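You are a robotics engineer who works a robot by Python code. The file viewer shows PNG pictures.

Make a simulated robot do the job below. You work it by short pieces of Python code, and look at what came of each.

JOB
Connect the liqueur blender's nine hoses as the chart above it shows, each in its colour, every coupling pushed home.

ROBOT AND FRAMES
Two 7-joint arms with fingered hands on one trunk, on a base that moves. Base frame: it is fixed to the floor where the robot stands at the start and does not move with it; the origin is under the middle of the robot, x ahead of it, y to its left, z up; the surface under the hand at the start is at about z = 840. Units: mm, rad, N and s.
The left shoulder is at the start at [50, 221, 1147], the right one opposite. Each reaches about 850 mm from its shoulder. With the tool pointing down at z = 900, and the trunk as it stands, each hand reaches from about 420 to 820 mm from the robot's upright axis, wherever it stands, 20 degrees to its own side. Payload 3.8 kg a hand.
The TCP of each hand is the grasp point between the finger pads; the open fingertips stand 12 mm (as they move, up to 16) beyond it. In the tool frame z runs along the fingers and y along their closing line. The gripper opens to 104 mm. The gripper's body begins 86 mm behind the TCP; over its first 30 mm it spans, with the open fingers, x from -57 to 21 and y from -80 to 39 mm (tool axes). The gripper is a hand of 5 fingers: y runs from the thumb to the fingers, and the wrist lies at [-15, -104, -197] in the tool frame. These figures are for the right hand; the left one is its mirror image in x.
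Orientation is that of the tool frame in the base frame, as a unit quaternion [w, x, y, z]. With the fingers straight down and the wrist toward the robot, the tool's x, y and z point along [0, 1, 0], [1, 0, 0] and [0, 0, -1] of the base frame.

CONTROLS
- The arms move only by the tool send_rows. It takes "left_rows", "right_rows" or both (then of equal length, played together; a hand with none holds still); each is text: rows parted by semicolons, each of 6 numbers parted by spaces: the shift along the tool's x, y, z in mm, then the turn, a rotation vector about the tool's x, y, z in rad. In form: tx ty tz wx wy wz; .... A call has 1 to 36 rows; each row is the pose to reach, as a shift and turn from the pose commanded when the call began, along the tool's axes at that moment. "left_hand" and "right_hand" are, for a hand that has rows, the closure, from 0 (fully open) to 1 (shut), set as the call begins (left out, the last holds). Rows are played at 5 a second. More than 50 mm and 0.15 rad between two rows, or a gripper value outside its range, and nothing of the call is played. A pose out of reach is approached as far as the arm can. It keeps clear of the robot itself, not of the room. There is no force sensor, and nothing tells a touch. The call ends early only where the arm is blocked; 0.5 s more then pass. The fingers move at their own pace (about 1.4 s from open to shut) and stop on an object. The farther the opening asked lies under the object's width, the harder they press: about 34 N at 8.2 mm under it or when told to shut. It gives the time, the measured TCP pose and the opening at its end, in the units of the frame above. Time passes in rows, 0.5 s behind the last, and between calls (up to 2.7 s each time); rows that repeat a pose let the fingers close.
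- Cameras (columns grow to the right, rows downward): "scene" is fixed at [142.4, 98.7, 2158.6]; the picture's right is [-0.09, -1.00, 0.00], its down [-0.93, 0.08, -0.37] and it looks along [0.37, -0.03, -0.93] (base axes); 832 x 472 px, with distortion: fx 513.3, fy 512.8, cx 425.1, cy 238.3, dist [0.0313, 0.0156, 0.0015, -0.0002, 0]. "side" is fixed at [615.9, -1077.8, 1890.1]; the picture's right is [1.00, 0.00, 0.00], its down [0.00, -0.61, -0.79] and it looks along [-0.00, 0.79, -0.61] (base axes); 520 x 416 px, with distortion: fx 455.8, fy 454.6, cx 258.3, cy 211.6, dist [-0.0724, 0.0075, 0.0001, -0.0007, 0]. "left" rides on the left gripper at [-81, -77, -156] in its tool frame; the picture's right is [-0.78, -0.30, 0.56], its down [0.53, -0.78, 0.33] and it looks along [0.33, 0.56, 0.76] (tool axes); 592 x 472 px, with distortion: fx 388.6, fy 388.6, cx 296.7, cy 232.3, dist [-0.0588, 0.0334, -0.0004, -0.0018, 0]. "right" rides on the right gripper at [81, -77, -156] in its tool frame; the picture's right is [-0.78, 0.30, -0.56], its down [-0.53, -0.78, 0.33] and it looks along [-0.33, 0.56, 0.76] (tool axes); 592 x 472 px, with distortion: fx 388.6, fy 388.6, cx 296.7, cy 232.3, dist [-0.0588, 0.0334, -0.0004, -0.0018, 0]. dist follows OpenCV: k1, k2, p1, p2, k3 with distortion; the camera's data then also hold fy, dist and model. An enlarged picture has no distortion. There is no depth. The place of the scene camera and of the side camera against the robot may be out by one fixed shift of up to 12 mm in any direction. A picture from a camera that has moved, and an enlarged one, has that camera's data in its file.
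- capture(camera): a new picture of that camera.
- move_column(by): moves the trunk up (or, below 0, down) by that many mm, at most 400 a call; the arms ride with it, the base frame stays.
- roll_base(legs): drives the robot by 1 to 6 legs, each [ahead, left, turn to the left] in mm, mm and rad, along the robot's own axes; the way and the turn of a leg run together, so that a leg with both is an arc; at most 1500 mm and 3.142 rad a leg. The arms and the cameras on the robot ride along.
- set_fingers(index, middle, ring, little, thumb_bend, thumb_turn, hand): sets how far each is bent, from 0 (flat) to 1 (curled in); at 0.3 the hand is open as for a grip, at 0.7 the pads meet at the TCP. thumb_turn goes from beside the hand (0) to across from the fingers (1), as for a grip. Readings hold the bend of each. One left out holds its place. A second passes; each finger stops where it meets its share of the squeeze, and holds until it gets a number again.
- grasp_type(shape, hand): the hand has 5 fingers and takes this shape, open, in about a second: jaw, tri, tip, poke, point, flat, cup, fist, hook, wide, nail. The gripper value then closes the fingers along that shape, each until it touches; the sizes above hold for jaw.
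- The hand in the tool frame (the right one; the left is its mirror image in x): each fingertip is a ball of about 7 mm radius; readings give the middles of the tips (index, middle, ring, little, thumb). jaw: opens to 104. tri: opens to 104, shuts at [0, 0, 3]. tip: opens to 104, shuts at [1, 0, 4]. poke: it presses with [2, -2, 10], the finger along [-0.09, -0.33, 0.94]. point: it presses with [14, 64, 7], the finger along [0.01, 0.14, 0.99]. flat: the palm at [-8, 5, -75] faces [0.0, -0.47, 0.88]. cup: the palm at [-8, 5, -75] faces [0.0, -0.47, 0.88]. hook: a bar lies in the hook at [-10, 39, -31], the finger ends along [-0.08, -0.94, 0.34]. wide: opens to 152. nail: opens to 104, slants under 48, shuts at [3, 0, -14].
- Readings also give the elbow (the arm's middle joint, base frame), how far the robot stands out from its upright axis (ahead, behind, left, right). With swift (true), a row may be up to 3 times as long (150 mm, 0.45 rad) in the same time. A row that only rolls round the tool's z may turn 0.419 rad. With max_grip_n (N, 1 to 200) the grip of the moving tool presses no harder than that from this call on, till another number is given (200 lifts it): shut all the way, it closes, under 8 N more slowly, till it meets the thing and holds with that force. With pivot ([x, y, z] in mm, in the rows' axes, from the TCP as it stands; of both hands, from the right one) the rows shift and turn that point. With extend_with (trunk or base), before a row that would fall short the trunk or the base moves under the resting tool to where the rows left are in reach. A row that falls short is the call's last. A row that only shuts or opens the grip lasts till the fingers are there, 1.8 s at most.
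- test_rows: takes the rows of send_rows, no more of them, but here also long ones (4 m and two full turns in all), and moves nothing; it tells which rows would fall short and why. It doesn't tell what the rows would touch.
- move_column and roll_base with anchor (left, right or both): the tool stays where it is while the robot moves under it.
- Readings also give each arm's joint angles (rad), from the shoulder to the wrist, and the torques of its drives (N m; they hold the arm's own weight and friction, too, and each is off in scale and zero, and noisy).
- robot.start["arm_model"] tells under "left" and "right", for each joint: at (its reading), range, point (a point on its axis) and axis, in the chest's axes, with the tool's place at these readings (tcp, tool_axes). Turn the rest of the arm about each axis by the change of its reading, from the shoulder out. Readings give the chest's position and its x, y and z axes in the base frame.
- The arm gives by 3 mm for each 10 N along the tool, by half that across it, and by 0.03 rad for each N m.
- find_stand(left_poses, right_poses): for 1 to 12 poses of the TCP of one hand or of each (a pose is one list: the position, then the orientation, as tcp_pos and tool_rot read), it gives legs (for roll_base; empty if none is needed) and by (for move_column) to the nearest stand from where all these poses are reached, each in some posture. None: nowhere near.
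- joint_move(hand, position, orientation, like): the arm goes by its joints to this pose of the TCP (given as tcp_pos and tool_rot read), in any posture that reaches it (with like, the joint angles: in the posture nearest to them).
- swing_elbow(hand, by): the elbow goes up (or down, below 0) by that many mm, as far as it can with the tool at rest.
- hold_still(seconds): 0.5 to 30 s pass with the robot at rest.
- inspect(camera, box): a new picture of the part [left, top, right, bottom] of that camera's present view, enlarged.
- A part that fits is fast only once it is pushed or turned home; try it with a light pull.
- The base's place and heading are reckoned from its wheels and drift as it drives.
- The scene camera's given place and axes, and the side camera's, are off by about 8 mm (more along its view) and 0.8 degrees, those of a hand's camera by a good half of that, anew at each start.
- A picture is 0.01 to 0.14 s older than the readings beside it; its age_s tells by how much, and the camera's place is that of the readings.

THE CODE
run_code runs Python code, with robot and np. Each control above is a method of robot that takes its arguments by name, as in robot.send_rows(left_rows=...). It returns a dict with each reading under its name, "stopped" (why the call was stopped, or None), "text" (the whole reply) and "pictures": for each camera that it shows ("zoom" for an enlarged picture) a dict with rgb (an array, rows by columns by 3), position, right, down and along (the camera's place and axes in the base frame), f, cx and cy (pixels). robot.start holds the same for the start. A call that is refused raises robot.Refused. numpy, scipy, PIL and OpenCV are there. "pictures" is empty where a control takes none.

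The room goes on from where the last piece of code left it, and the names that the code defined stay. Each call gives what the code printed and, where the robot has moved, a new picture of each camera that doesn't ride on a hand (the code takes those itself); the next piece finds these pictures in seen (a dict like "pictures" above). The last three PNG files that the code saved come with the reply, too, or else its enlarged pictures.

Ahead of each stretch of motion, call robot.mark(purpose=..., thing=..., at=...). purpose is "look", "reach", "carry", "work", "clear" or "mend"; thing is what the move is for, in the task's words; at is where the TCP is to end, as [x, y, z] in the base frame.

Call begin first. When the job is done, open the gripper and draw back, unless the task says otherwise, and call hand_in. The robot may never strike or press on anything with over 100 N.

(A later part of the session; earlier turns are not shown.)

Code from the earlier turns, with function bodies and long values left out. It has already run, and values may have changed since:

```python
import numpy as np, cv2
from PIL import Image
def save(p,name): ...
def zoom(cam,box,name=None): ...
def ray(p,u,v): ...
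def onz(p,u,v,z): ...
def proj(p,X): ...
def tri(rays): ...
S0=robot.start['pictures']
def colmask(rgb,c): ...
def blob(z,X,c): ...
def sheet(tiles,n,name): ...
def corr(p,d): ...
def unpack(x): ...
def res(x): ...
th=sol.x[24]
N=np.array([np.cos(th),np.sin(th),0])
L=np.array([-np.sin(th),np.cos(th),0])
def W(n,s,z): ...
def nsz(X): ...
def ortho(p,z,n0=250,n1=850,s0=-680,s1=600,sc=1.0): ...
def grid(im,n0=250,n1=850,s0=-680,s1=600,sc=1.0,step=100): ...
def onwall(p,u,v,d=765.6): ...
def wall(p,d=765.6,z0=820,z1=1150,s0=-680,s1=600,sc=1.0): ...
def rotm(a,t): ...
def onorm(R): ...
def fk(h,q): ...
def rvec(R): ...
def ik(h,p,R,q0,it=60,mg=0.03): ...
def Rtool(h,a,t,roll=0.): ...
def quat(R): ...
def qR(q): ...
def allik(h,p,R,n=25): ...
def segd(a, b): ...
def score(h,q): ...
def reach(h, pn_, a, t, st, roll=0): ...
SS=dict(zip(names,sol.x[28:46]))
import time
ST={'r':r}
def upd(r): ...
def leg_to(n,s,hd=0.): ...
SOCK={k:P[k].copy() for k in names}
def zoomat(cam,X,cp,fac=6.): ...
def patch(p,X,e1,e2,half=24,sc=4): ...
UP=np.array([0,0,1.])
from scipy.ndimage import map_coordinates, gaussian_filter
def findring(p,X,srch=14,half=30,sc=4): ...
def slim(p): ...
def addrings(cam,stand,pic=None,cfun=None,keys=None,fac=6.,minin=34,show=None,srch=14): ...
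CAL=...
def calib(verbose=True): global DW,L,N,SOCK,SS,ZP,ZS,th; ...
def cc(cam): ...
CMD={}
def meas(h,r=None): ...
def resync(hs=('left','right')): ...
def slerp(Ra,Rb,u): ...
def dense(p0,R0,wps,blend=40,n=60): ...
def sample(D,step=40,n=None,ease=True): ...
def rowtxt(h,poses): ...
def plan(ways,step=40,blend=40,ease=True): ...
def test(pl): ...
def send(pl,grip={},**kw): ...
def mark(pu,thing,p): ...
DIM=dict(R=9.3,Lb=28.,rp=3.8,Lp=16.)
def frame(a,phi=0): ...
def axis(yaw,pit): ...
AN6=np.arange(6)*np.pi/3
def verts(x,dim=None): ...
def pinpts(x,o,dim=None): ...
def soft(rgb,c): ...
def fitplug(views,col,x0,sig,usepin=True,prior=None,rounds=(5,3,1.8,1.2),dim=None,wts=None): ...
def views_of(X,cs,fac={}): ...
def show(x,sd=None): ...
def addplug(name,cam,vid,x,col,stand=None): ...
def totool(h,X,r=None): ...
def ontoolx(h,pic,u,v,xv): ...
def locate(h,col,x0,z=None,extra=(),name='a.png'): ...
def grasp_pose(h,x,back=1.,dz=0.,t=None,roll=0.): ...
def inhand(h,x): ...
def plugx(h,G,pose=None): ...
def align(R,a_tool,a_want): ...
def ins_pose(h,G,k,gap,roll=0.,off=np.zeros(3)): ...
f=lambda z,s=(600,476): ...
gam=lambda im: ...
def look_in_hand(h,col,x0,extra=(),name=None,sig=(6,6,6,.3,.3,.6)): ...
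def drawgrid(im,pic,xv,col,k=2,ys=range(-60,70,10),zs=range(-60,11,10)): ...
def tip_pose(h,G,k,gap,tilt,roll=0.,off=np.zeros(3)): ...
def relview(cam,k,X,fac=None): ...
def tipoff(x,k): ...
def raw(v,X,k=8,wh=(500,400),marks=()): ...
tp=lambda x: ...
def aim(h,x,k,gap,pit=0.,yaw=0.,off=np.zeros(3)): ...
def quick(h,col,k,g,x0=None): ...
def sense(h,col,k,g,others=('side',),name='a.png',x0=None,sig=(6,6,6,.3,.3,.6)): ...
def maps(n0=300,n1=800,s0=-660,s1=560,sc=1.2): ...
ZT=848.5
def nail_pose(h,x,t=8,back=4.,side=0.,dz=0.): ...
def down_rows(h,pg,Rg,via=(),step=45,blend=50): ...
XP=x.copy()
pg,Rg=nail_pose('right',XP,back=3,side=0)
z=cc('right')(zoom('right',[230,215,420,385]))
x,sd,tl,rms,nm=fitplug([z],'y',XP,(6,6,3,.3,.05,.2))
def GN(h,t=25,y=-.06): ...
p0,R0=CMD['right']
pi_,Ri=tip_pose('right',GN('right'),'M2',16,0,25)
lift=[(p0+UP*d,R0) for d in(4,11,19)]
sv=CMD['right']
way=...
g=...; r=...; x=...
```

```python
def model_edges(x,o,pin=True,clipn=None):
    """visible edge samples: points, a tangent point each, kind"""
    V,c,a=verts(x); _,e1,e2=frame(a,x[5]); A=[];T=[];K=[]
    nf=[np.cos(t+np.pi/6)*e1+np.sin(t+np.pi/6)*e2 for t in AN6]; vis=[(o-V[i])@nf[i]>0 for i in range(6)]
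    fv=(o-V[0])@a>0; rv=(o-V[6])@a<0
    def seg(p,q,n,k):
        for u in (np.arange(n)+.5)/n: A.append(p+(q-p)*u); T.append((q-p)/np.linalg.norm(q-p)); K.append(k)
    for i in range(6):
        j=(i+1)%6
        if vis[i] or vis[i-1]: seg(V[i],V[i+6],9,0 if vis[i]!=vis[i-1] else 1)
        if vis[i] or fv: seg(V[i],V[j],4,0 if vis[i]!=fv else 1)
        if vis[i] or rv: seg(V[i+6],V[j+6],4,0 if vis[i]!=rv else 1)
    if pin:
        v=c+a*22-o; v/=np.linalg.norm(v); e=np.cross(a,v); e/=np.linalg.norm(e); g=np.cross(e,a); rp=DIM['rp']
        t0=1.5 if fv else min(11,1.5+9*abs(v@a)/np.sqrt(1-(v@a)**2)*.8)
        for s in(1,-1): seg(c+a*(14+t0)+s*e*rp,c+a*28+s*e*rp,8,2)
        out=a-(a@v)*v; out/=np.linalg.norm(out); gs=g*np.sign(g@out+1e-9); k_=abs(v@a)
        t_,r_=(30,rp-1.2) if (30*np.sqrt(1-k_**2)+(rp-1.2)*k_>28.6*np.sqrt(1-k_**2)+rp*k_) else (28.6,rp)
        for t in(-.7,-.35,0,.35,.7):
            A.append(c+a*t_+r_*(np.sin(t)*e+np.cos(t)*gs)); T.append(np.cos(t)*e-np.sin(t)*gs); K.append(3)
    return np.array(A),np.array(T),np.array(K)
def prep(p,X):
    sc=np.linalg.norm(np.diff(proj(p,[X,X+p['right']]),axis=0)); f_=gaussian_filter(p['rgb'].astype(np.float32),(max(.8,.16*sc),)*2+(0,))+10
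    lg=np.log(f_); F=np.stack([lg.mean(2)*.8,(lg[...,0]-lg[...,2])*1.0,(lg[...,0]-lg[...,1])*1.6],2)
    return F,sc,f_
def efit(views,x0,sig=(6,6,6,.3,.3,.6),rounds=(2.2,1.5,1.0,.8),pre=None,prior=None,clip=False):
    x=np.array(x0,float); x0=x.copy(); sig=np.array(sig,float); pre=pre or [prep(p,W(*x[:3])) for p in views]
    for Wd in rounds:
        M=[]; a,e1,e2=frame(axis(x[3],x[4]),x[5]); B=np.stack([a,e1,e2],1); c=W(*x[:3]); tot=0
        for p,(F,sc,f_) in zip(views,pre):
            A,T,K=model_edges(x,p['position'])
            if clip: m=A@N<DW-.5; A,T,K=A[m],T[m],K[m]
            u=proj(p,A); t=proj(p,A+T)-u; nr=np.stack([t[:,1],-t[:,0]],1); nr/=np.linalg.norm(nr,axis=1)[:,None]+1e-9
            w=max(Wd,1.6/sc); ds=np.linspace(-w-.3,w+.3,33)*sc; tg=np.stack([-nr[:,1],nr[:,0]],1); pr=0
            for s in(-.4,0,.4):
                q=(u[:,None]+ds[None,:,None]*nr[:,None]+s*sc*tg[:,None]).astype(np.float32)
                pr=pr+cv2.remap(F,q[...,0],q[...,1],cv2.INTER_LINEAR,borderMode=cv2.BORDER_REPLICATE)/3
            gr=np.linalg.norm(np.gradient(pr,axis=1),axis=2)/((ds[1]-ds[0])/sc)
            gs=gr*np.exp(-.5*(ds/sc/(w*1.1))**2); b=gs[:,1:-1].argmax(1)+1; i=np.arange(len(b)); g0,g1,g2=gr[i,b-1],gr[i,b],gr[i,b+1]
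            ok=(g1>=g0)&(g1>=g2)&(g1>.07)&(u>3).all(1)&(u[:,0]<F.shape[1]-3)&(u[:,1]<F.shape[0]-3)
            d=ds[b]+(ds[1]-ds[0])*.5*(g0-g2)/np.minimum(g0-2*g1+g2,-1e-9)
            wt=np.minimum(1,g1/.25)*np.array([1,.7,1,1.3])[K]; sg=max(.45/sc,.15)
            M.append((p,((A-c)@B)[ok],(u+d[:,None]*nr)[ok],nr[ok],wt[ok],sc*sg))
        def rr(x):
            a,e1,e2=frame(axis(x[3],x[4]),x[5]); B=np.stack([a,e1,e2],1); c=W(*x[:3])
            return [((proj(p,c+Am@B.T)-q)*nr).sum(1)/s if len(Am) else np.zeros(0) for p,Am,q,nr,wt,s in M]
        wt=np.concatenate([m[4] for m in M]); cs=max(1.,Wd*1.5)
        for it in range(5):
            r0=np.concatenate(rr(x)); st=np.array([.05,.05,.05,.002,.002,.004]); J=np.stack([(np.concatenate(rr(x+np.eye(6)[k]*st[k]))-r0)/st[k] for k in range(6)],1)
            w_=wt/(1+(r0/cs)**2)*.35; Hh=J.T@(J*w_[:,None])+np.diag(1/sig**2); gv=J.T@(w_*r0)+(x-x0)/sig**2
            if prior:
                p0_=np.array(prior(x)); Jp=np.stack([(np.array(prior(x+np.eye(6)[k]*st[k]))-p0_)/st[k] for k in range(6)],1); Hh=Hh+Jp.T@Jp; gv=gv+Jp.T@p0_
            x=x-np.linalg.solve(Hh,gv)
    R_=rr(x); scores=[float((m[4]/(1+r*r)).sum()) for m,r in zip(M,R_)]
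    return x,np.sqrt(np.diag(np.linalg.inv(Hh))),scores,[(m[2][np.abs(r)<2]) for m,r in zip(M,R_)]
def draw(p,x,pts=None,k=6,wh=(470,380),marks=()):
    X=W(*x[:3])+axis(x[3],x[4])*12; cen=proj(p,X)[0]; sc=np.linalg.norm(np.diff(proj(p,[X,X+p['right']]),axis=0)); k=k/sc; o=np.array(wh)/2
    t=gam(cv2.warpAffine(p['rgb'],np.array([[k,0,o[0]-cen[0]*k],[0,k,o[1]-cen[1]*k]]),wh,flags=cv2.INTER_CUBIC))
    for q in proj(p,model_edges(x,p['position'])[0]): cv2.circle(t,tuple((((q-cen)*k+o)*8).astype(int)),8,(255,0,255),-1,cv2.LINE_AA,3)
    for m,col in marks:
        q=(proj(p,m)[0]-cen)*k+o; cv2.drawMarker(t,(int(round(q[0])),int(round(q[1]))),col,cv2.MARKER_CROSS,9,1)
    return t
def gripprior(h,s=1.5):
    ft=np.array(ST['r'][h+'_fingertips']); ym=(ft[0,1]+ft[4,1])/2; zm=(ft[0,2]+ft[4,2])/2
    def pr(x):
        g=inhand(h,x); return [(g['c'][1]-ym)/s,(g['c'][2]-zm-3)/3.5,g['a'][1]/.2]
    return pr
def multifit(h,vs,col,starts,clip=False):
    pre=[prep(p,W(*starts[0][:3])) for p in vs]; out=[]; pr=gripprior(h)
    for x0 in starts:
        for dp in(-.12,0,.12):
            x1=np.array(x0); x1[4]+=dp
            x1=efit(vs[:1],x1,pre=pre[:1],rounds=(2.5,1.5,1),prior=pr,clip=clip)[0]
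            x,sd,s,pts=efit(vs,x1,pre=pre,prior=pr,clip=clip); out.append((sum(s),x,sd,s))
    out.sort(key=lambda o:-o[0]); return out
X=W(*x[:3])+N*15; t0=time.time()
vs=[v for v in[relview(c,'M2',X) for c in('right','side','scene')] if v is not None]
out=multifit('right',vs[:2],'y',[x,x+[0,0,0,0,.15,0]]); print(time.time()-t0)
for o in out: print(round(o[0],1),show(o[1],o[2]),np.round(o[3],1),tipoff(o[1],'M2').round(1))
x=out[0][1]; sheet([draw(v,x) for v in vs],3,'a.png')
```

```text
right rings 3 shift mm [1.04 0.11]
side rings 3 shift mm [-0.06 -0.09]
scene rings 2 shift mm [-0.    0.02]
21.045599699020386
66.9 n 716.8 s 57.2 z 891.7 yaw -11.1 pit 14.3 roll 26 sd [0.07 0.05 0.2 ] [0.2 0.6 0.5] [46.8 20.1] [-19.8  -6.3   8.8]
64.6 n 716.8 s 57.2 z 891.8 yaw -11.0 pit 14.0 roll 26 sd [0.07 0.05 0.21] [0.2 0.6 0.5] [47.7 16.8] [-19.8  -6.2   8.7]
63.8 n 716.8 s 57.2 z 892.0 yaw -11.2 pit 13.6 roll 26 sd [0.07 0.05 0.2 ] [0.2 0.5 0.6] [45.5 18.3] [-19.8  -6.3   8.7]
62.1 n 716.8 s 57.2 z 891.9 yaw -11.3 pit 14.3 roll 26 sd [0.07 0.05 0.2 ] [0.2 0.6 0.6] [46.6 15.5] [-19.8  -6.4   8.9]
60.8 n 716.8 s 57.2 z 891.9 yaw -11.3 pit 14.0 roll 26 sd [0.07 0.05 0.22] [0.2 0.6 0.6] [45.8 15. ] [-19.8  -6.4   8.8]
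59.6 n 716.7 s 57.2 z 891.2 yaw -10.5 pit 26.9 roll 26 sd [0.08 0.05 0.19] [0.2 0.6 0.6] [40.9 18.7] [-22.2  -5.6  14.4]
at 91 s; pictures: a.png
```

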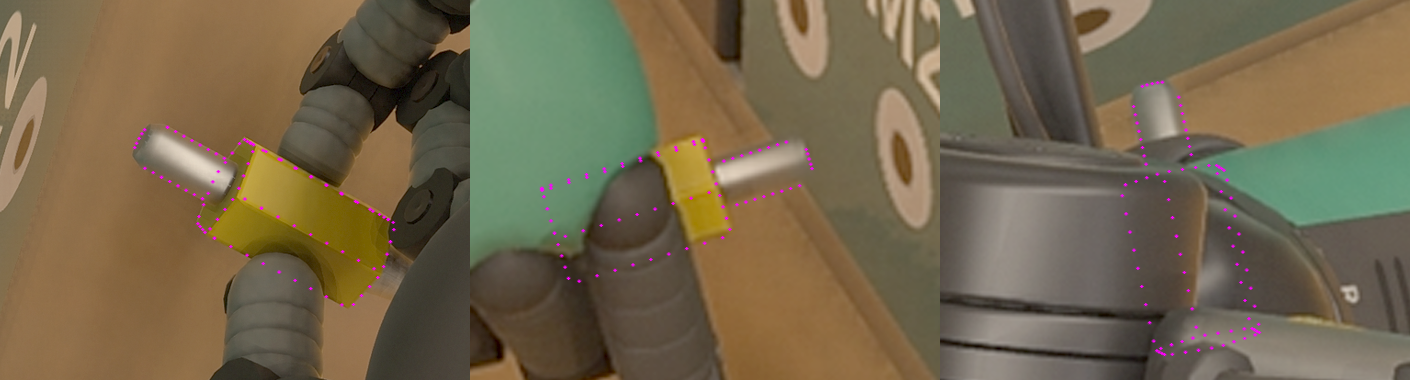

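```python
g=inhand('right',x)
pa,Ra=aim('right',x,'M2',5,pit=2,yaw=-1)
pl=plan({'right':[(pa-N*8,Ra),(pa,Ra)]},step=30,blend=8)
print(test({'right':pl['right']+[(pa+N*28,Ra)]})[:100])
r=send(pl); print(r['right_fingertips'],r['clock'])
FIXSH={}
def fixview(cam,X):
    z=zoomat(cam,X,cc(cam)(S0[cam])); return None if z is None else cc(cam)(z)
def near(h,k,g,cs=('side','scene'),own=True,clip=False,name='a.png'):
    x0=plugx(h,g); X=W(*x0[:3])+N*15; vs=[fixview(c,X) for c in cs]
    if own:
        z=cc(h)(robot.inspect(camera=h,box=[175,190,395,366] if h=='right' else [197,190,417,366])['pictures']['zoom']); vs=[z]+vs
    mk=lambda x:[(SOCK[k],(0,255,0)),(SOCK[k]+N*min(0,tipoff(x,k)[0]),(0,255,255))]
    print('predicted',show(x0),tipoff(x0,k).round(1))
    sheet([draw(v,x0,marks=mk(x0)) for v in vs],len(vs),name)
    return x0,vs
x0,vs=near('right','M2',g)
```

```text
every row is in reach
right fingertips at the last pose, as now bent (base frame): [[697.0, 303.0, 8
right 5 rows at [728.1  63.1 876.7] err [0.1 0.5 0. ] [-1. -2. -2.] w 10.4 q [ 1.54  0.5  -1.46  1.36  1.17 -1.64  2.5 ]
[[3.9, 11.9, -12.7], [-8.4, -2.4, -56.7], [-25.3, -5.4, -64.5], [-37.6, -5.8, -68.7], [2.7, -15.4, -15.6]] 92.2
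predicted n 730.1 s 58.9 z 889.6 yaw -1.3 pit 2.0 roll 25 [-5.1  0.4  0.3]
at 92 s; pictures: scene, side, a.png
```

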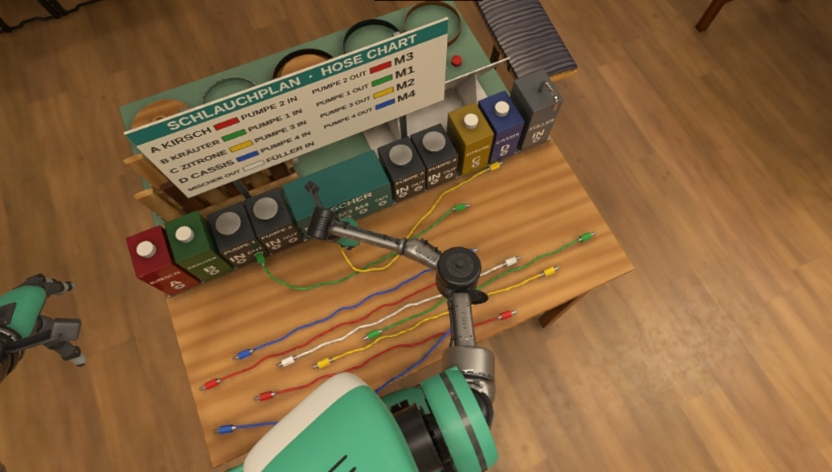

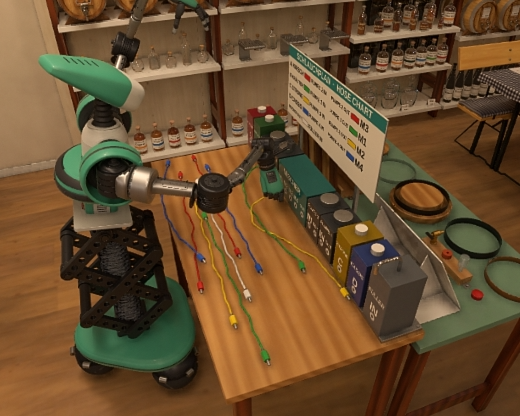

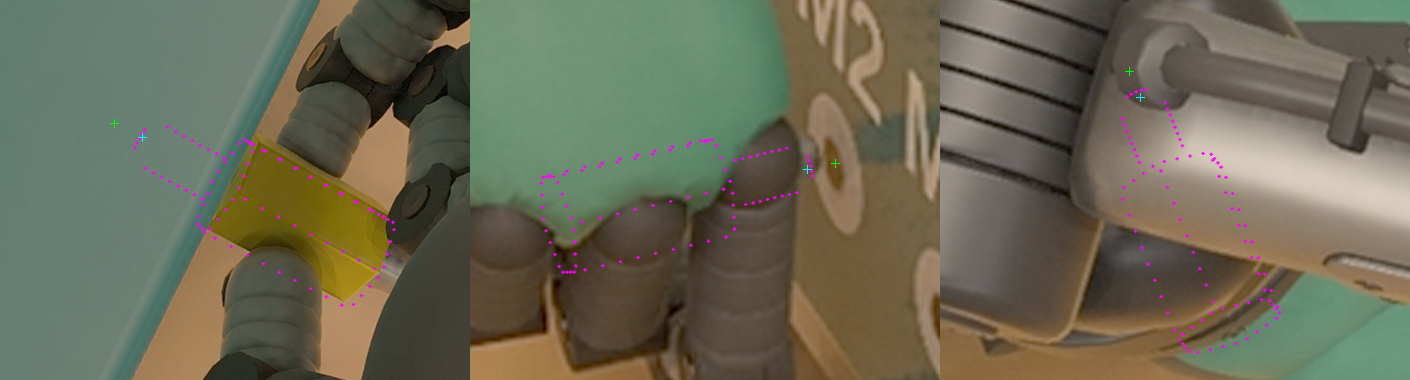

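```python
out=multifit('right',vs[:2],'y',[x0,x0+[0,0,0,-.06,.08,0]])
for o in out: print(round(o[0],1),show(o[1],o[2]),np.round(o[3],1),tipoff(o[1],'M2').round(1))
x=out[0][1]; mk=[(SOCK['M2'],(0,255,0)),(SOCK['M2']-N*5,(0,255,255))]
Image.fromarray(np.hstack([draw(vs[0],x,k=9,wh=(600,450)),raw(vs[1],SOCK['M2']-N*5,k=14,wh=(500,450),marks=mk+[(tp(x),(255,0,255))])])).save('a.png')
```

```text
41.6 n 730.4 s 58.0 z 888.6 yaw -1.8 pit 3.6 roll 23 sd [0.09 0.06 0.23] [0.3 0.6 0.6] [28.2 13.4] [-4.9 -0.7  0.1]
41.1 n 731.0 s 58.2 z 890.3 yaw -1.9 pit -1.8 roll 24 sd [0.09 0.05 0.21] [0.3 0.6 0.6] [28.1 13. ] [-4.2 -0.7 -1. ]
40.0 n 731.1 s 58.2 z 890.7 yaw -2.4 pit -2.4 roll 24 sd [0.1  0.05 0.22] [0.3 0.6 0.6] [27.7 12.3] [-4.1 -0.9 -0.9]
39.6 n 731.0 s 58.2 z 890.4 yaw -2.0 pit -2.1 roll 24 sd [0.09 0.06 0.22] [0.3 0.6 0.6] [28.4 11.2] [-4.2 -0.7 -1.1]
29.9 n 728.9 s 58.0 z 888.1 yaw -1.8 pit -12.6 roll 23 sd [0.12 0.07 0.2 ] [0.4 0.9 0.7] [21.3  8.6] [-7.  -0.8 -8.8]
27.8 n 728.8 s 58.1 z 887.5 yaw -2.4 pit -12.8 roll 23 sd [0.11 0.07 0.24] [0.4 0.7 0.7] [20.5  7.3] [-7.2 -1.  -9.4]
at 92 s; pictures: a.png
```

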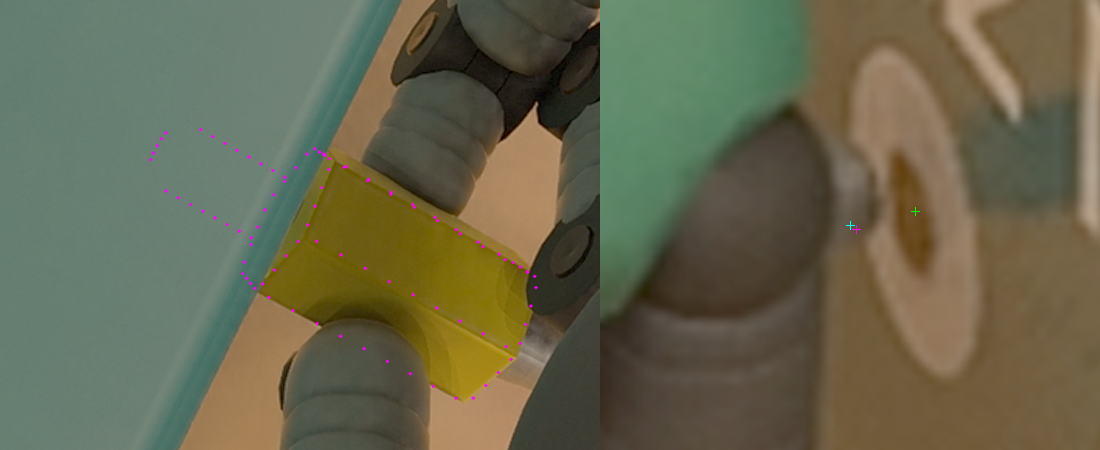

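```python
pb,Ra=CMD['right']
r=send({'right':[(pb-UP*3.4+L*1.0+N*.8,Ra)]})
v=fixview('side',SOCK['M2']); z=cc('right')(zoom('right',[175,190,395,366]))
mk=[(SOCK['M2'],(0,255,0)),(SOCK['M2']-N*3,(0,255,255))]
Image.fromarray(np.hstack([draw(z,plugx('right',g),k=9,wh=(600,450)),raw(v,SOCK['M2']-N*5,k=14,wh=(500,450),marks=mk)])).save('a.png')
```

```text
right 1 rows at [729.   64.1 874. ] err [0.2 0.5 0.7] [-1. -2. -2.] w 10.4 q [ 1.54  0.49 -1.46  1.36  1.17 -1.63  2.5 ]
at 93 s; pictures: scene, side, a.png
```

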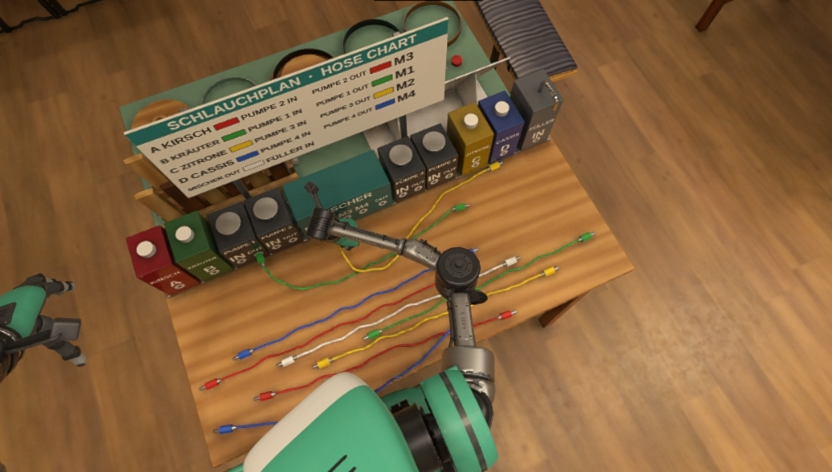

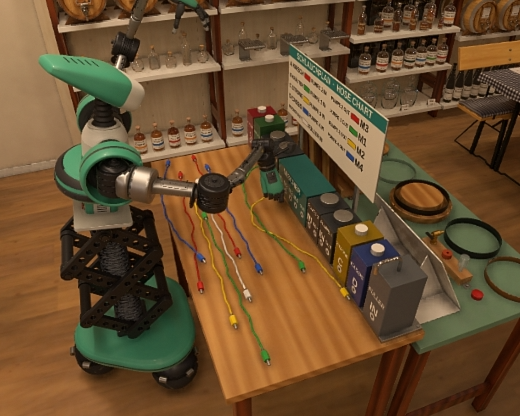

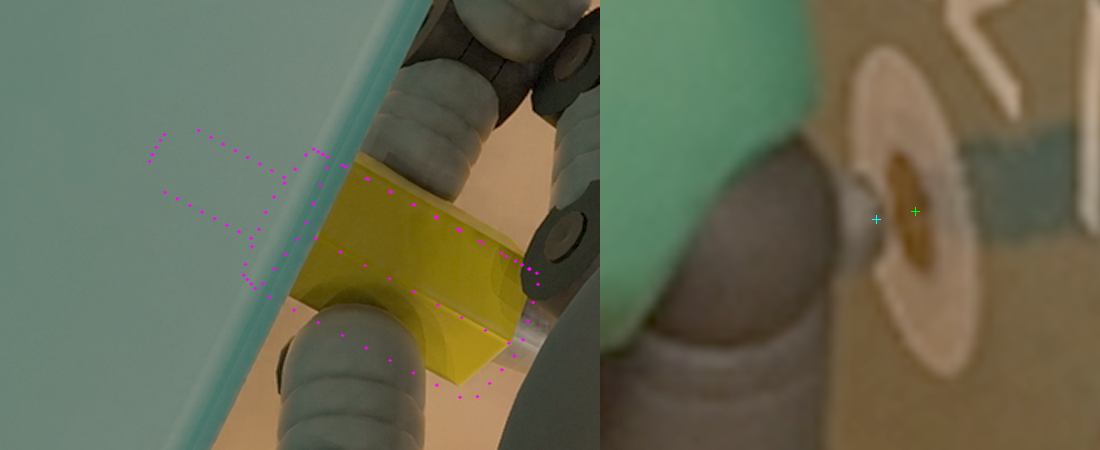

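```python
pb,Ra=CMD['right']
mark('work','yellow hose into M2',pb+N*20+UP*3)
r=send({'right':[(pb+N*4,Ra),(pb+N*8+UP*1.2,Ra),(pb+N*12+UP*2.8,Ra)]}); print(r['right_fingertips'],r['right_joint torques'])
v=fixview('side',SOCK['M2']); z=cc('right')(zoom('right',[175,190,395,366]))
Image.fromarray(np.hstack([draw(z,plugx('right',g),k=6,wh=(600,450)),raw(v,SOCK['M2']-N*5,k=8,wh=(500,450),marks=mk)])).save('a.png')
```

```text
right 3 rows at [739.5  64.  877.5] err [-1.3  0.4  1.4] [-1. -2. -2.] w 10.4 q [ 1.54  0.46 -1.46  1.29  1.17 -1.62  2.47]
[[3.9, 11.9, -12.7], [-8.4, -2.4, -56.7], [-25.3, -5.4, -64.5], [-37.6, -5.8, -68.7], [2.7, -15.4, -15.6]] [17.27, -0.55, 8.48, 0.69, -0.81, 0.31, 0.04]
at 94 s; pictures: scene, side, a.png
```

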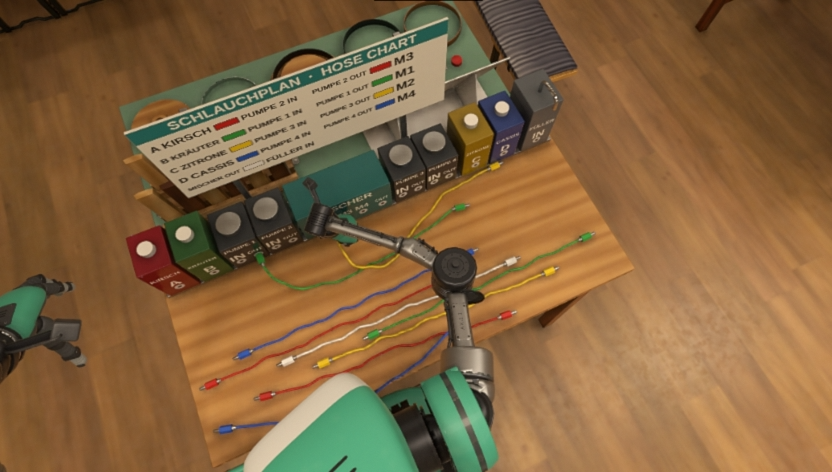

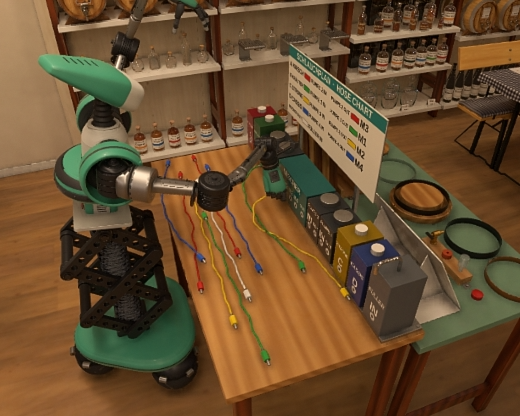

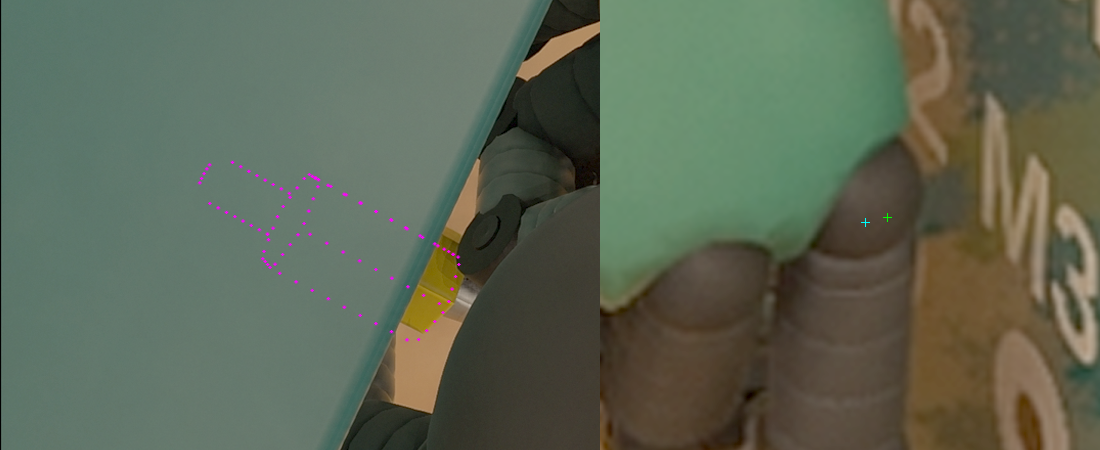

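```python
def about(p,R,piv,dR): return piv+dR@(p-piv),dR@R
pb,Ra=CMD['right']; piv=pb+Ra@g['c']
rows=[]
for d,t in((0,3),(3,6),(8,7),(13,7)):
    p_,R_=about(pb,Ra,piv,rotm(-L,np.radians(t))); rows.append((p_+N*d,R_))
r=send({'right':rows},{'right':1.0},max_grip_n=30); print(r['right_fingertips'],r['right_joint torques'])
v=fixview('side',SOCK['M2']); z=cc('right')(zoom('right',[175,190,395,366]))
xh=np.array([DW-14,SS['M2'],ZS,0,0,np.radians(22)])
print(show(plugx('right',g)))
Image.fromarray(np.hstack([draw(z,xh,k=6,wh=(600,450)),draw(v,xh,k=5,wh=(500,450))])).save('a.png')
```

```text
right 4 rows at [752.8  63.5 875. ] err [-2.7 -0.1 -0.9] [ 1.  5. -4.] w 8.3 q [ 1.54  0.49 -1.49  1.35  1.09 -1.53  2.54]
[[3.3, 11.8, -12.9], [-8.9, -1.7, -58.0], [-25.2, -3.5, -65.2], [-36.8, -5.8, -70.4], [0.2, -13.1, -15.1]] [20.06, 0.04, 10.4, 0.22, -2.0, 1.61, 0.25]
n 753.2 s 59.3 z 888.0 yaw -1.4 pit 8.6 roll 25
at 95 s; pictures: scene, side, a.png
```

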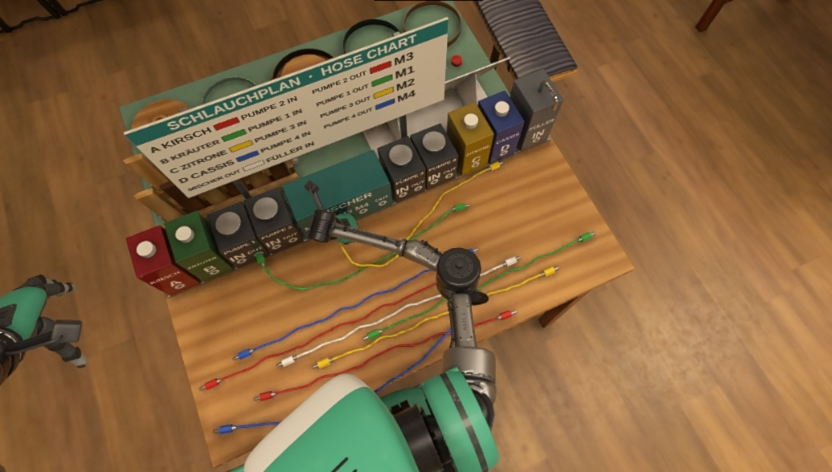

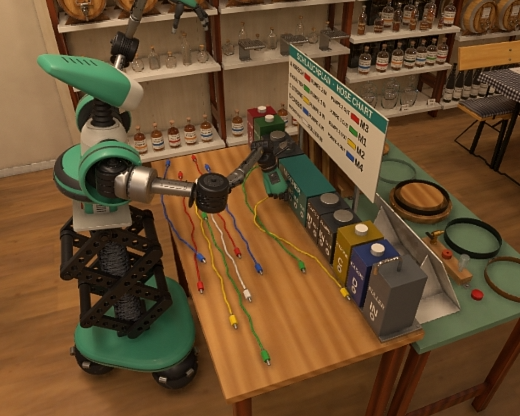

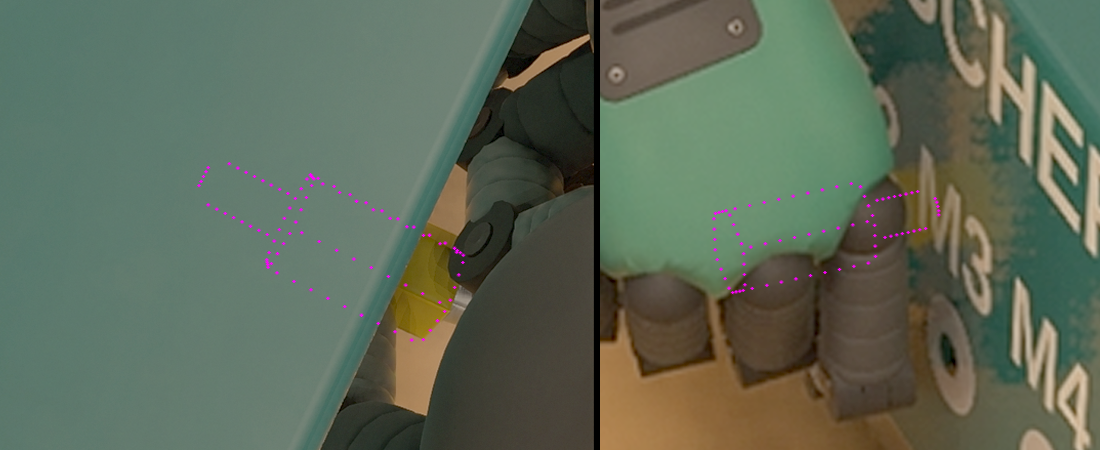

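```python
pb,Ra=CMD['right']
r=send({'right':[(pb+N*2.5,Ra)]}); print(r['right_fingertips'],r['right_joint torques'])
def release_rows(h,to,back=4.5,step=45):
    pb,Ra=CMD[h]; p1=pb-N*back; sv=CMD[h]; CMD[h]=(p1,Ra)
    way=plan({h:[(p1-Ra[:,2]*34-N*5,Ra)]+list(to)},step=step,blend=25)[h]; CMD[h]=sv
    return [(p1,Ra)]*2+way
park=W(600,-200,1010); Rp=Rtool('right',axis(np.radians(50),0),np.radians(15))
mark('clear','yellow hose in M2',park)
r=send({'right':release_rows('right',[(W(680,20,975),slerp(Ra,Rp,.4)),(park,Rp)])},{'right':0.70},max_grip_n=200)
def seated(k,col,cs=('scene','side'),h=None,roll=None):
    X=SOCK[k]-N*14; vs=[v for v in[fixview(c,X) for c in cs] if v is not None]
    best=None
    for ro in([0,.35,-.35] if roll is None else [roll]):
        o=efit(vs,[DW-14.3,SS[k],ZS,0,0,ro],sig=(3,.5,.5,.04,.04,.5),clip=True)
        if best is None or sum(o[2])>sum(best[2]): best=o
    x=best[0]; print(k,'gap %.1f'%(DW-14-x[0]),show(x),np.round(best[2],1))
    return [raw(v,X,k=7,wh=(380,380)) for v in vs],x
t1,_=seated('1O','g'); t2,_=seated('M2','y'); sheet(t1+t2,4,'a.png')
```

```text
right 1 rows at [752.5  64.1 875.2] err [-5.4  0.4 -0.7] [ 1.  5. -4.] w 8.3 q [ 1.54  0.49 -1.49  1.34  1.09 -1.53  2.53]
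[[3.3, 11.8, -12.9], [-8.9, -1.7, -58.0], [-25.2, -3.5, -65.2], [-36.8, -5.8, -70.4], [1.0, -13.3, -16.4]] [20.2, -0.42, 10.74, -0.31, -2.63, 2.3, 0.34]
right 12 rows at [ 600.4 -199.5 1010.6] err [0.4 0.5 0.6] [ 0. -0.  4.] w 31.8 q [ 1.66  1.63 -1.36  2.18  1.11 -1.28  1.39]
1O gap 0.6 n 750.5 s 259.4 z 890.1 yaw 1.6 pit 0.7 roll 26 [27.4 22.4]
M2 gap 1.0 n 750.2 s 58.2 z 891.0 yaw -0.1 pit 0.2 roll -28 [18.5 29.2]
at 99 s; pictures: scene, side, a.png
```

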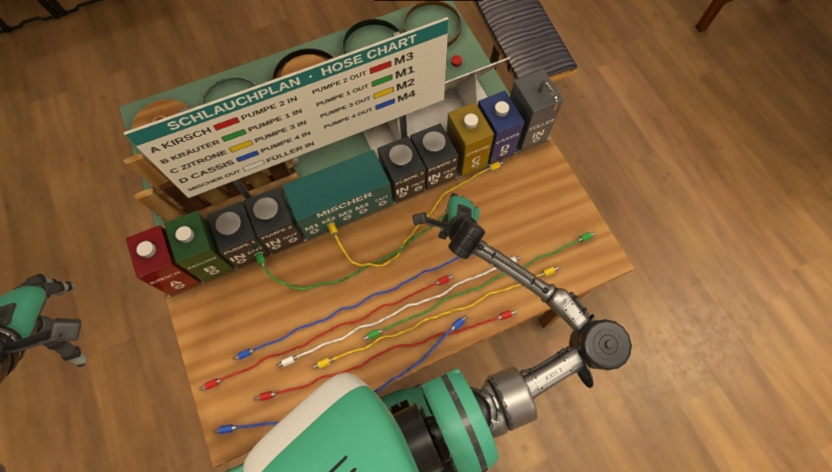

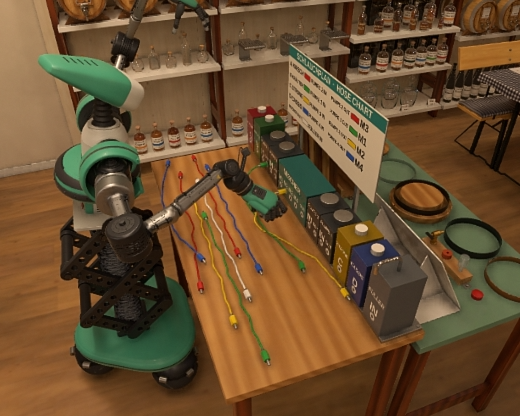

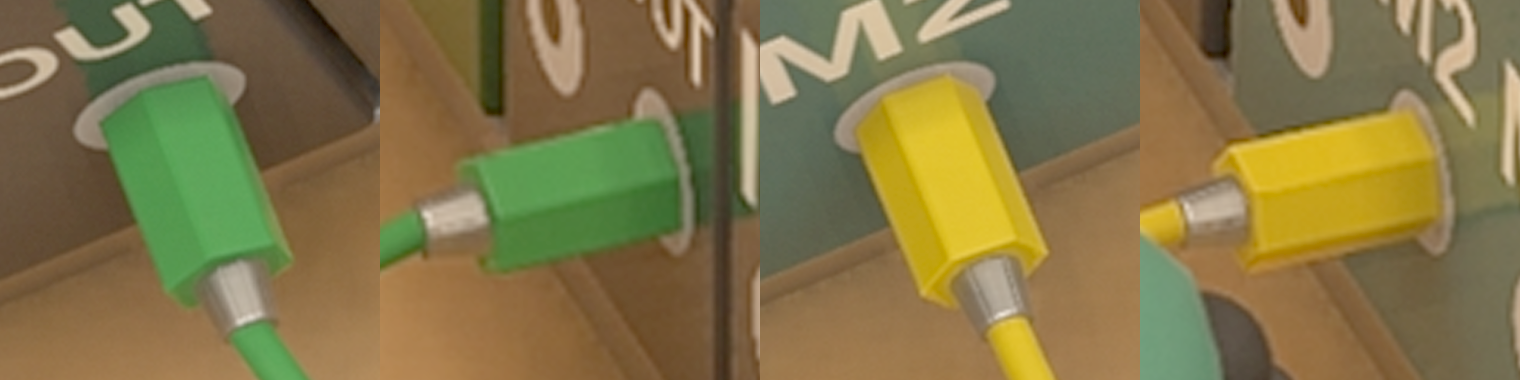

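```python
def seated(k,col=None,cs=('scene','side')):
    X=SOCK[k]-N*14; vs=[v for v in[fixview(c,X) for c in cs] if v is not None]; pre=[prep(p,X) for p in vs]
    os_=[efit(vs,[DW-14.5,SS[k],ZS,0,0,ro],sig=(3,.5,.5,.04,.04,.5),clip=True,pre=pre,rounds=(1.5,1,.8)) for ro in np.arange(-3,3)*np.pi/18]
    best=max(os_,key=lambda o:sum(o[2])); x=best[0]; print(k,'gap %.1f'%(DW-14-x[0]),show(x),np.round(best[2],1))
    return [raw(v,X,k=7,wh=(300,340)) for v in vs],x
seated('1O');seated('M2')
o=addrings('right',1,cfun=cc('right'),fac=5); print({k:np.round(f_['off'],1) for k,f_ in o.items()})
def drive(n,s,hd=0.):
    r=upd(robot.roll_base(legs=[leg_to(n,s,hd)])); resync(); CAL['stand']+=1
    x,y,h=r['robot x, y, heading']; print('stand',nsz(np.array([x,y,0])).round(1),round(h-th,3),{h:nsz(CMD[h][0]).round() for h in CMD})
mark('reach','green hose coupling',W(680,-290,850))
drive(130,-130)
for c in('left','right'):
    o=addrings(c,CAL['stand'],cfun=cc(c),fac=5); print(c,{k:np.round(f_['off'],1) for k,f_ in o.items()})
calib()
```

```text
1O gap 0.6 n 750.5 s 259.4 z 890.1 yaw 1.5 pit 1.7 roll 22 [25.4 24.4]
M2 gap 0.6 n 750.5 s 57.9 z 890.4 yaw -0.0 pit 1.1 roll 22 [23.1 32.4]
{'MO': array([-0.3,  1.8]), '3I': array([0.2, 1.8]), '3O': array([0.4, 1.8]), '4I': array([0.8, 1.8]), '4O': array([1.1, 1.9]), 'C': array([1.6, 1.9]), 'D': array([2.1, 1.9]), 'F': array([2.6, 1.8])}
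stand [ 127.2 -137.2    0. ] 0.0 {'left': array([ 543.,  135., 1400.]), 'right': array([ 605., -520., 1010.])}
left {'A': array([-1.7,  5.3]), 'B': array([-1.5,  5.8]), '1I': array([-1.3,  6.4]), '2I': array([-0.6,  7. ]), '2O': array([-0.2,  7.3]), 'M1': array([0.3, 7.8]), 'M2': array([0.8, 8. ]), 'M3': array([1.3, 8.4]), 'M4': array([1.8, 8.6]), 'MO': array([2.5, 9. ]), '3I': array([3.3, 9.4])}
right {'D': array([0.2, 3.5]), 'F': array([2.1, 4.2])}
rms 0.31 wall [  0.352 766.501 890.235 853.519] sd [0.002 1.261 1.806 1.881] s 8.2 1.6
scene [ -5.1 -12.5  -5.3] [-12.5  -4.6  -8. ]
side [9.1 2.4 4.9] [ -4.4 -12.7   1.6]
left [ 1.7 -2.3  3.8] [-2.3 -3.3 -0.9]
right [-1.   1.  -2.4] [-4.4 -2.7  4.4]
{0: array([-0.654,  2.622, -0.003]), 1: array([-1.554,  1.196, -0.002])} last views [array([ 0.2,  0.3, -0.1, -0.6,  0. , -0.4]), array([ 0.3,  0.2,  0.1, -0.7,  1.1,  0.7]), array([-0.1, -0.3, -0.3,  0.2, -0.3,  1. ])]
at 102 s; pictures: scene, side, 484_zoom.png, 486_zoom.png, 487_zoom.png
```

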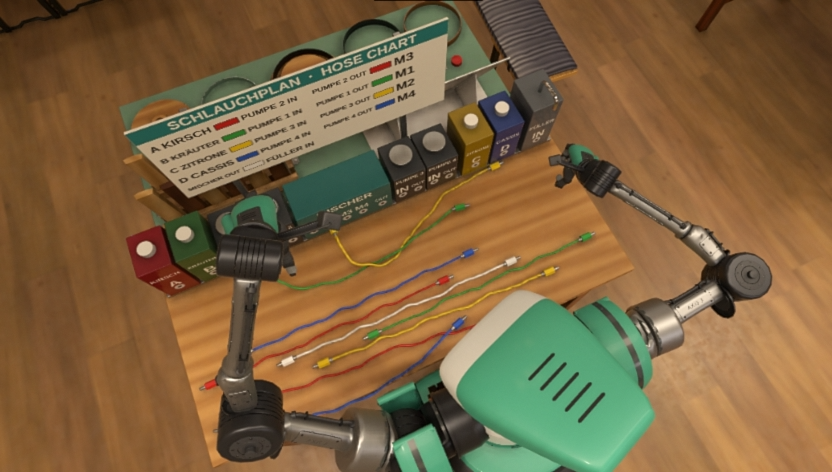

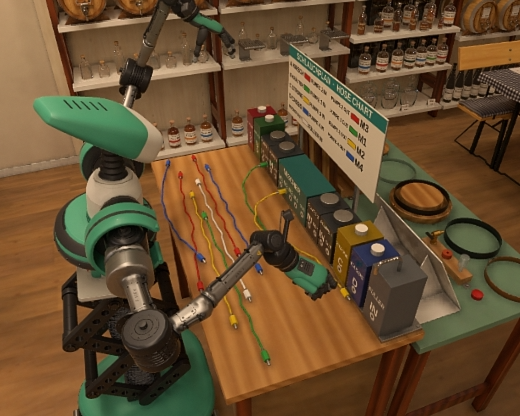

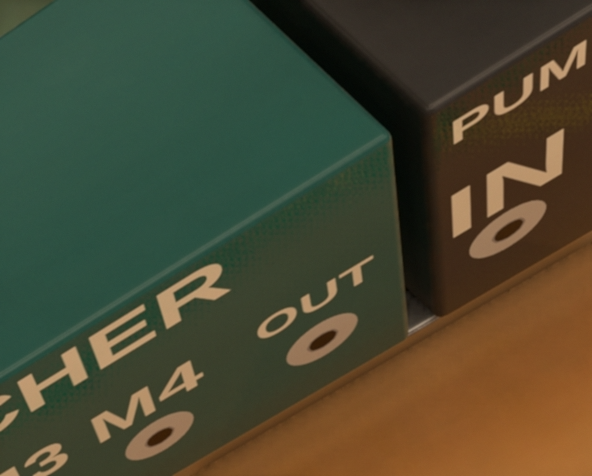

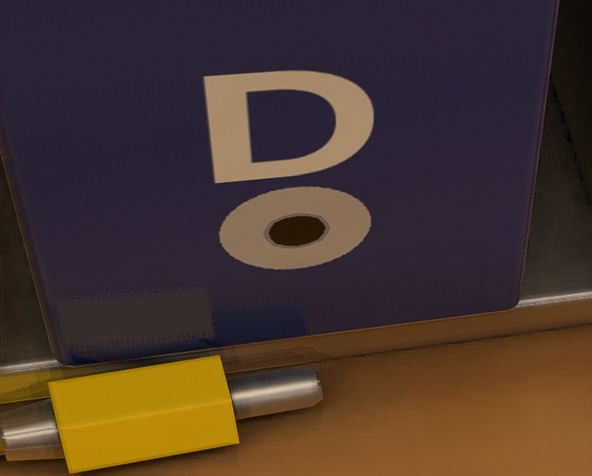

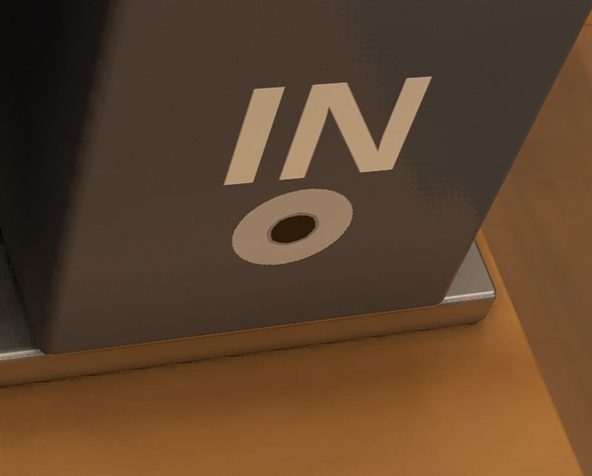

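```python
def find(col,n,s,yaw,cs=('scene','side'),name='c.png'):
    X=W(n,s,850); vs=[v for v in[fixview(c,X) for c in cs] if v is not None]
    b=blob(vs[0],X,col)
    if b is not None: X=onz(vs[0],*b[0],850)
    x=np.array([*nsz(X),np.radians(yaw),0,0])
    x,sd,tl,rms,nm=fitplug(vs[:1],col,x,[8,8,.3,.5,.03,.1],rounds=(8,5,3,1.8,1.2))
    x,sd,s_,pts=efit(vs,x,sig=(4,4,3,.2,.03,.1))
    print(col,show(x,sd),np.round(s_,1)); sheet([draw(v,x,k=4,wh=(400,340)) for v in vs],len(vs),name); return x
XP=find('g',680,-290,-100)
r=upd(robot.grasp_type(shape='nail',hand='left')); 
pg,Rg=nail_pose('left',XP)
pre=pg+UP*70
pl=plan({'left':[(pg+UP*220+L*90-N*40,Rg),(pre,Rg)]},step=48,blend=120)
t=test({'left':pl['left']+[(pg,Rg)]}); print(t[:300])
if t.startswith('every'):
    mark('reach','green hose coupling',pg)
    r=send(pl,{'left':0.70}); print(r['left_fingertips'])
    save(robot.capture(camera='left')['pictures']['left'],'a.png')
```

```text
g n 681.8 s -291.6 z 850.4 yaw -100.1 pit -0.7 roll -4 sd [0.1  0.11 0.23] [0.3 0.6 0.9] [42.4 14.1]
every row is in reach
left fingertips at the last pose, as now bent (base frame): [[798.0, -24.0, 833.0], [734.0, -19.0, 880.0], [728.0, -3.0, 886.0], [724.0, 8.0, 890.0], [682.0, -45.0, 833.0]]
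left 16 rows at [ 683.7 -286.3  905.4] err [0.3 1.6 1.1] [-1.  0.  4.] w 31.0 q [ 1.77  0.08 -1.78  1.39  1.06 -1.04  1.4 ]
[[-2.2, 22.9, -14.3], [9.3, -4.1, -47.3], [24.8, -6.5, -55.2], [37.4, -8.0, -62.0], [-1.5, -23.6, -14.5]]
at 107 s; pictures: scene, side, c.png, a.png
```

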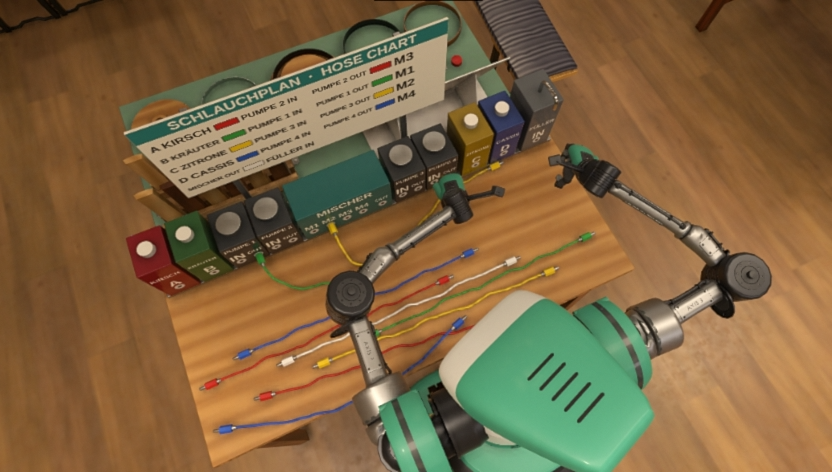

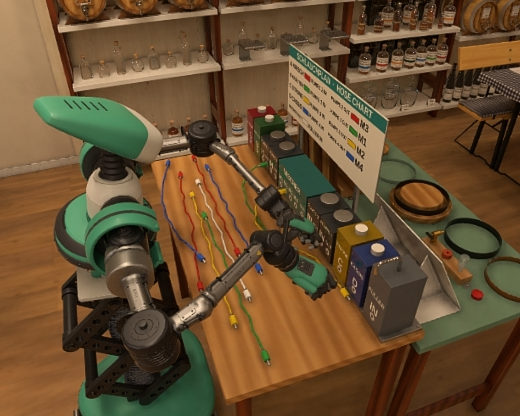

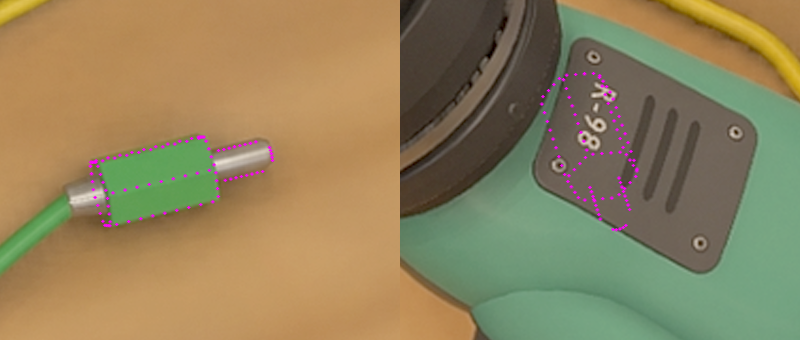

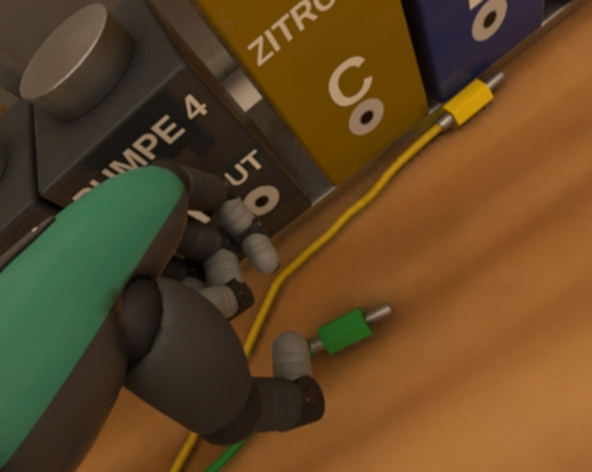

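```python
o=addrings('left',CAL['stand'],cfun=cc('left'),keys=['4O','C','D'],fac=4); print({k:np.round(f_['off'],1) for k,f_ in o.items()})
calib()
def own(h):
    return cc(h)(robot.inspect(camera=h,box=[175,190,395,366] if h=='right' else [197,190,417,366])['pictures']['zoom'])
def locate2(h,col,x0,name='c.png',z=849.):
    x0=np.array(x0,float); x0[2]=z; x0[4]=0; x0[5]=0
    v=views_of(W(*x0[:3]),[h]); x=fitplug(v,col,x0,[6,6,.15,.3,.02,.08],rounds=(8,5,3,1.8))[0]
    xf,sdf,sf,_=efit(v,x,sig=(6,6,6,.2,.05,.2))
    x,sd,s_,_=efit(v,x,sig=(3,3,.1,.2,.02,.1)); print('plug',show(x),np.round(s_,1),'| free z %.1f'%xf[2]); Image.fromarray(draw(v[0],x,k=4,wh=(560,440))).save(name); return x
XP=locate2('left','g',XP)
def grab(h,col,XP,t=8,back=3.,side=0.,via=(),opening=None,thing='hose coupling',dz=0.):
    pg,Rg=nail_pose(h,XP,t,back,side,dz); mark('reach',thing,pg)
    rows=plan({h:list(via)+[(pg+UP*32,Rg),(pg+UP*12,Rg)]},step=40,blend=14)[h]+[(pg+UP*3,Rg),(pg-UP*1.5,Rg)]
    r=send({h:rows},{} if opening is None else {h:opening})
    r=send({h:[rows[-1]]},{h:1.0},max_grip_n=5); print(r[h+'_fingertips'],r['clock'])
    z=own(h); x,sd,s_,_=efit([z],fitplug([z],col,XP,(6,6,2,.3,.05,.2),rounds=(6,4,2))[0],sig=(3,3,2,.2,.05,.2)); g=inhand(h,x); print(show(x),np.round(s_,1),g['c'].round(1),g['a'].round(2))
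    Image.fromarray(draw(z,x,k=6,wh=(560,440))).save('a.png'); return x,g
x,g=grab('left','g',XP,thing='green hose coupling')
```

```text
{'4O': array([2.1, 0.5]), 'C': array([2.7, 0.7]), 'D': array([3.3, 0.9])}
rms 0.31 wall [  0.353 766.434 889.444 852.701] sd [0.002 1.236 1.671 1.748] s 7.8 1.5
scene [ -3.6 -11.8  -4.3] [-12.2  -5.9  -9. ]
side [10.1  3.   6.1] [ -4.3 -13.5   0.8]
left [ 3.2 -2.5  3.8] [-2.8 -4.7 -1. ]
right [-1.4  1.2 -1.7] [-4.1 -3.2  4.1]
{0: array([-0.798,  2.492, -0.004]), 1: array([-1.23 ,  1.549, -0.003])} last views [array([ 0.2,  0.4,  0.4, -1.3,  0.7,  0.2]), array([-0.3, -0.3, -0.4,  0.4, -0.9,  0.7]), array([ 0.4, -0.3, -0.3,  0.6,  0.7,  0.6])]
plug n 681.8 s -292.2 z 849.0 yaw -98.4 pit -0.2 roll -8 [31.3] | free z 845.3
left 4 rows at [ 683.4 -288.3  833.5] err [0.1 1.1 0.7] [-0.  5.  2.] w 31.0 q [ 1.65  0.03 -1.86  1.31  0.94 -0.97  1.49]
left 1 rows at [ 683.4 -288.2  833.6] err [0.2 1.2 0.8] [-0.  5.  2.] w 13.3 q [ 1.65  0.03 -1.86  1.31  0.94 -0.97  1.49]
[[-3.0, 13.4, -13.7], [9.3, -3.6, -51.9], [25.2, -7.6, -59.3], [35.1, -6.9, -66.5], [-2.8, -16.8, -15.5]] 110.1
n 684.1 s -292.2 z 847.4 yaw -100.1 pit 7.1 roll -11 [28.3] [ -5.8   1.2 -13.1] [-1.   -0.03  0.02]
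at 110 s; pictures: scene, side, c.png, a.png
```

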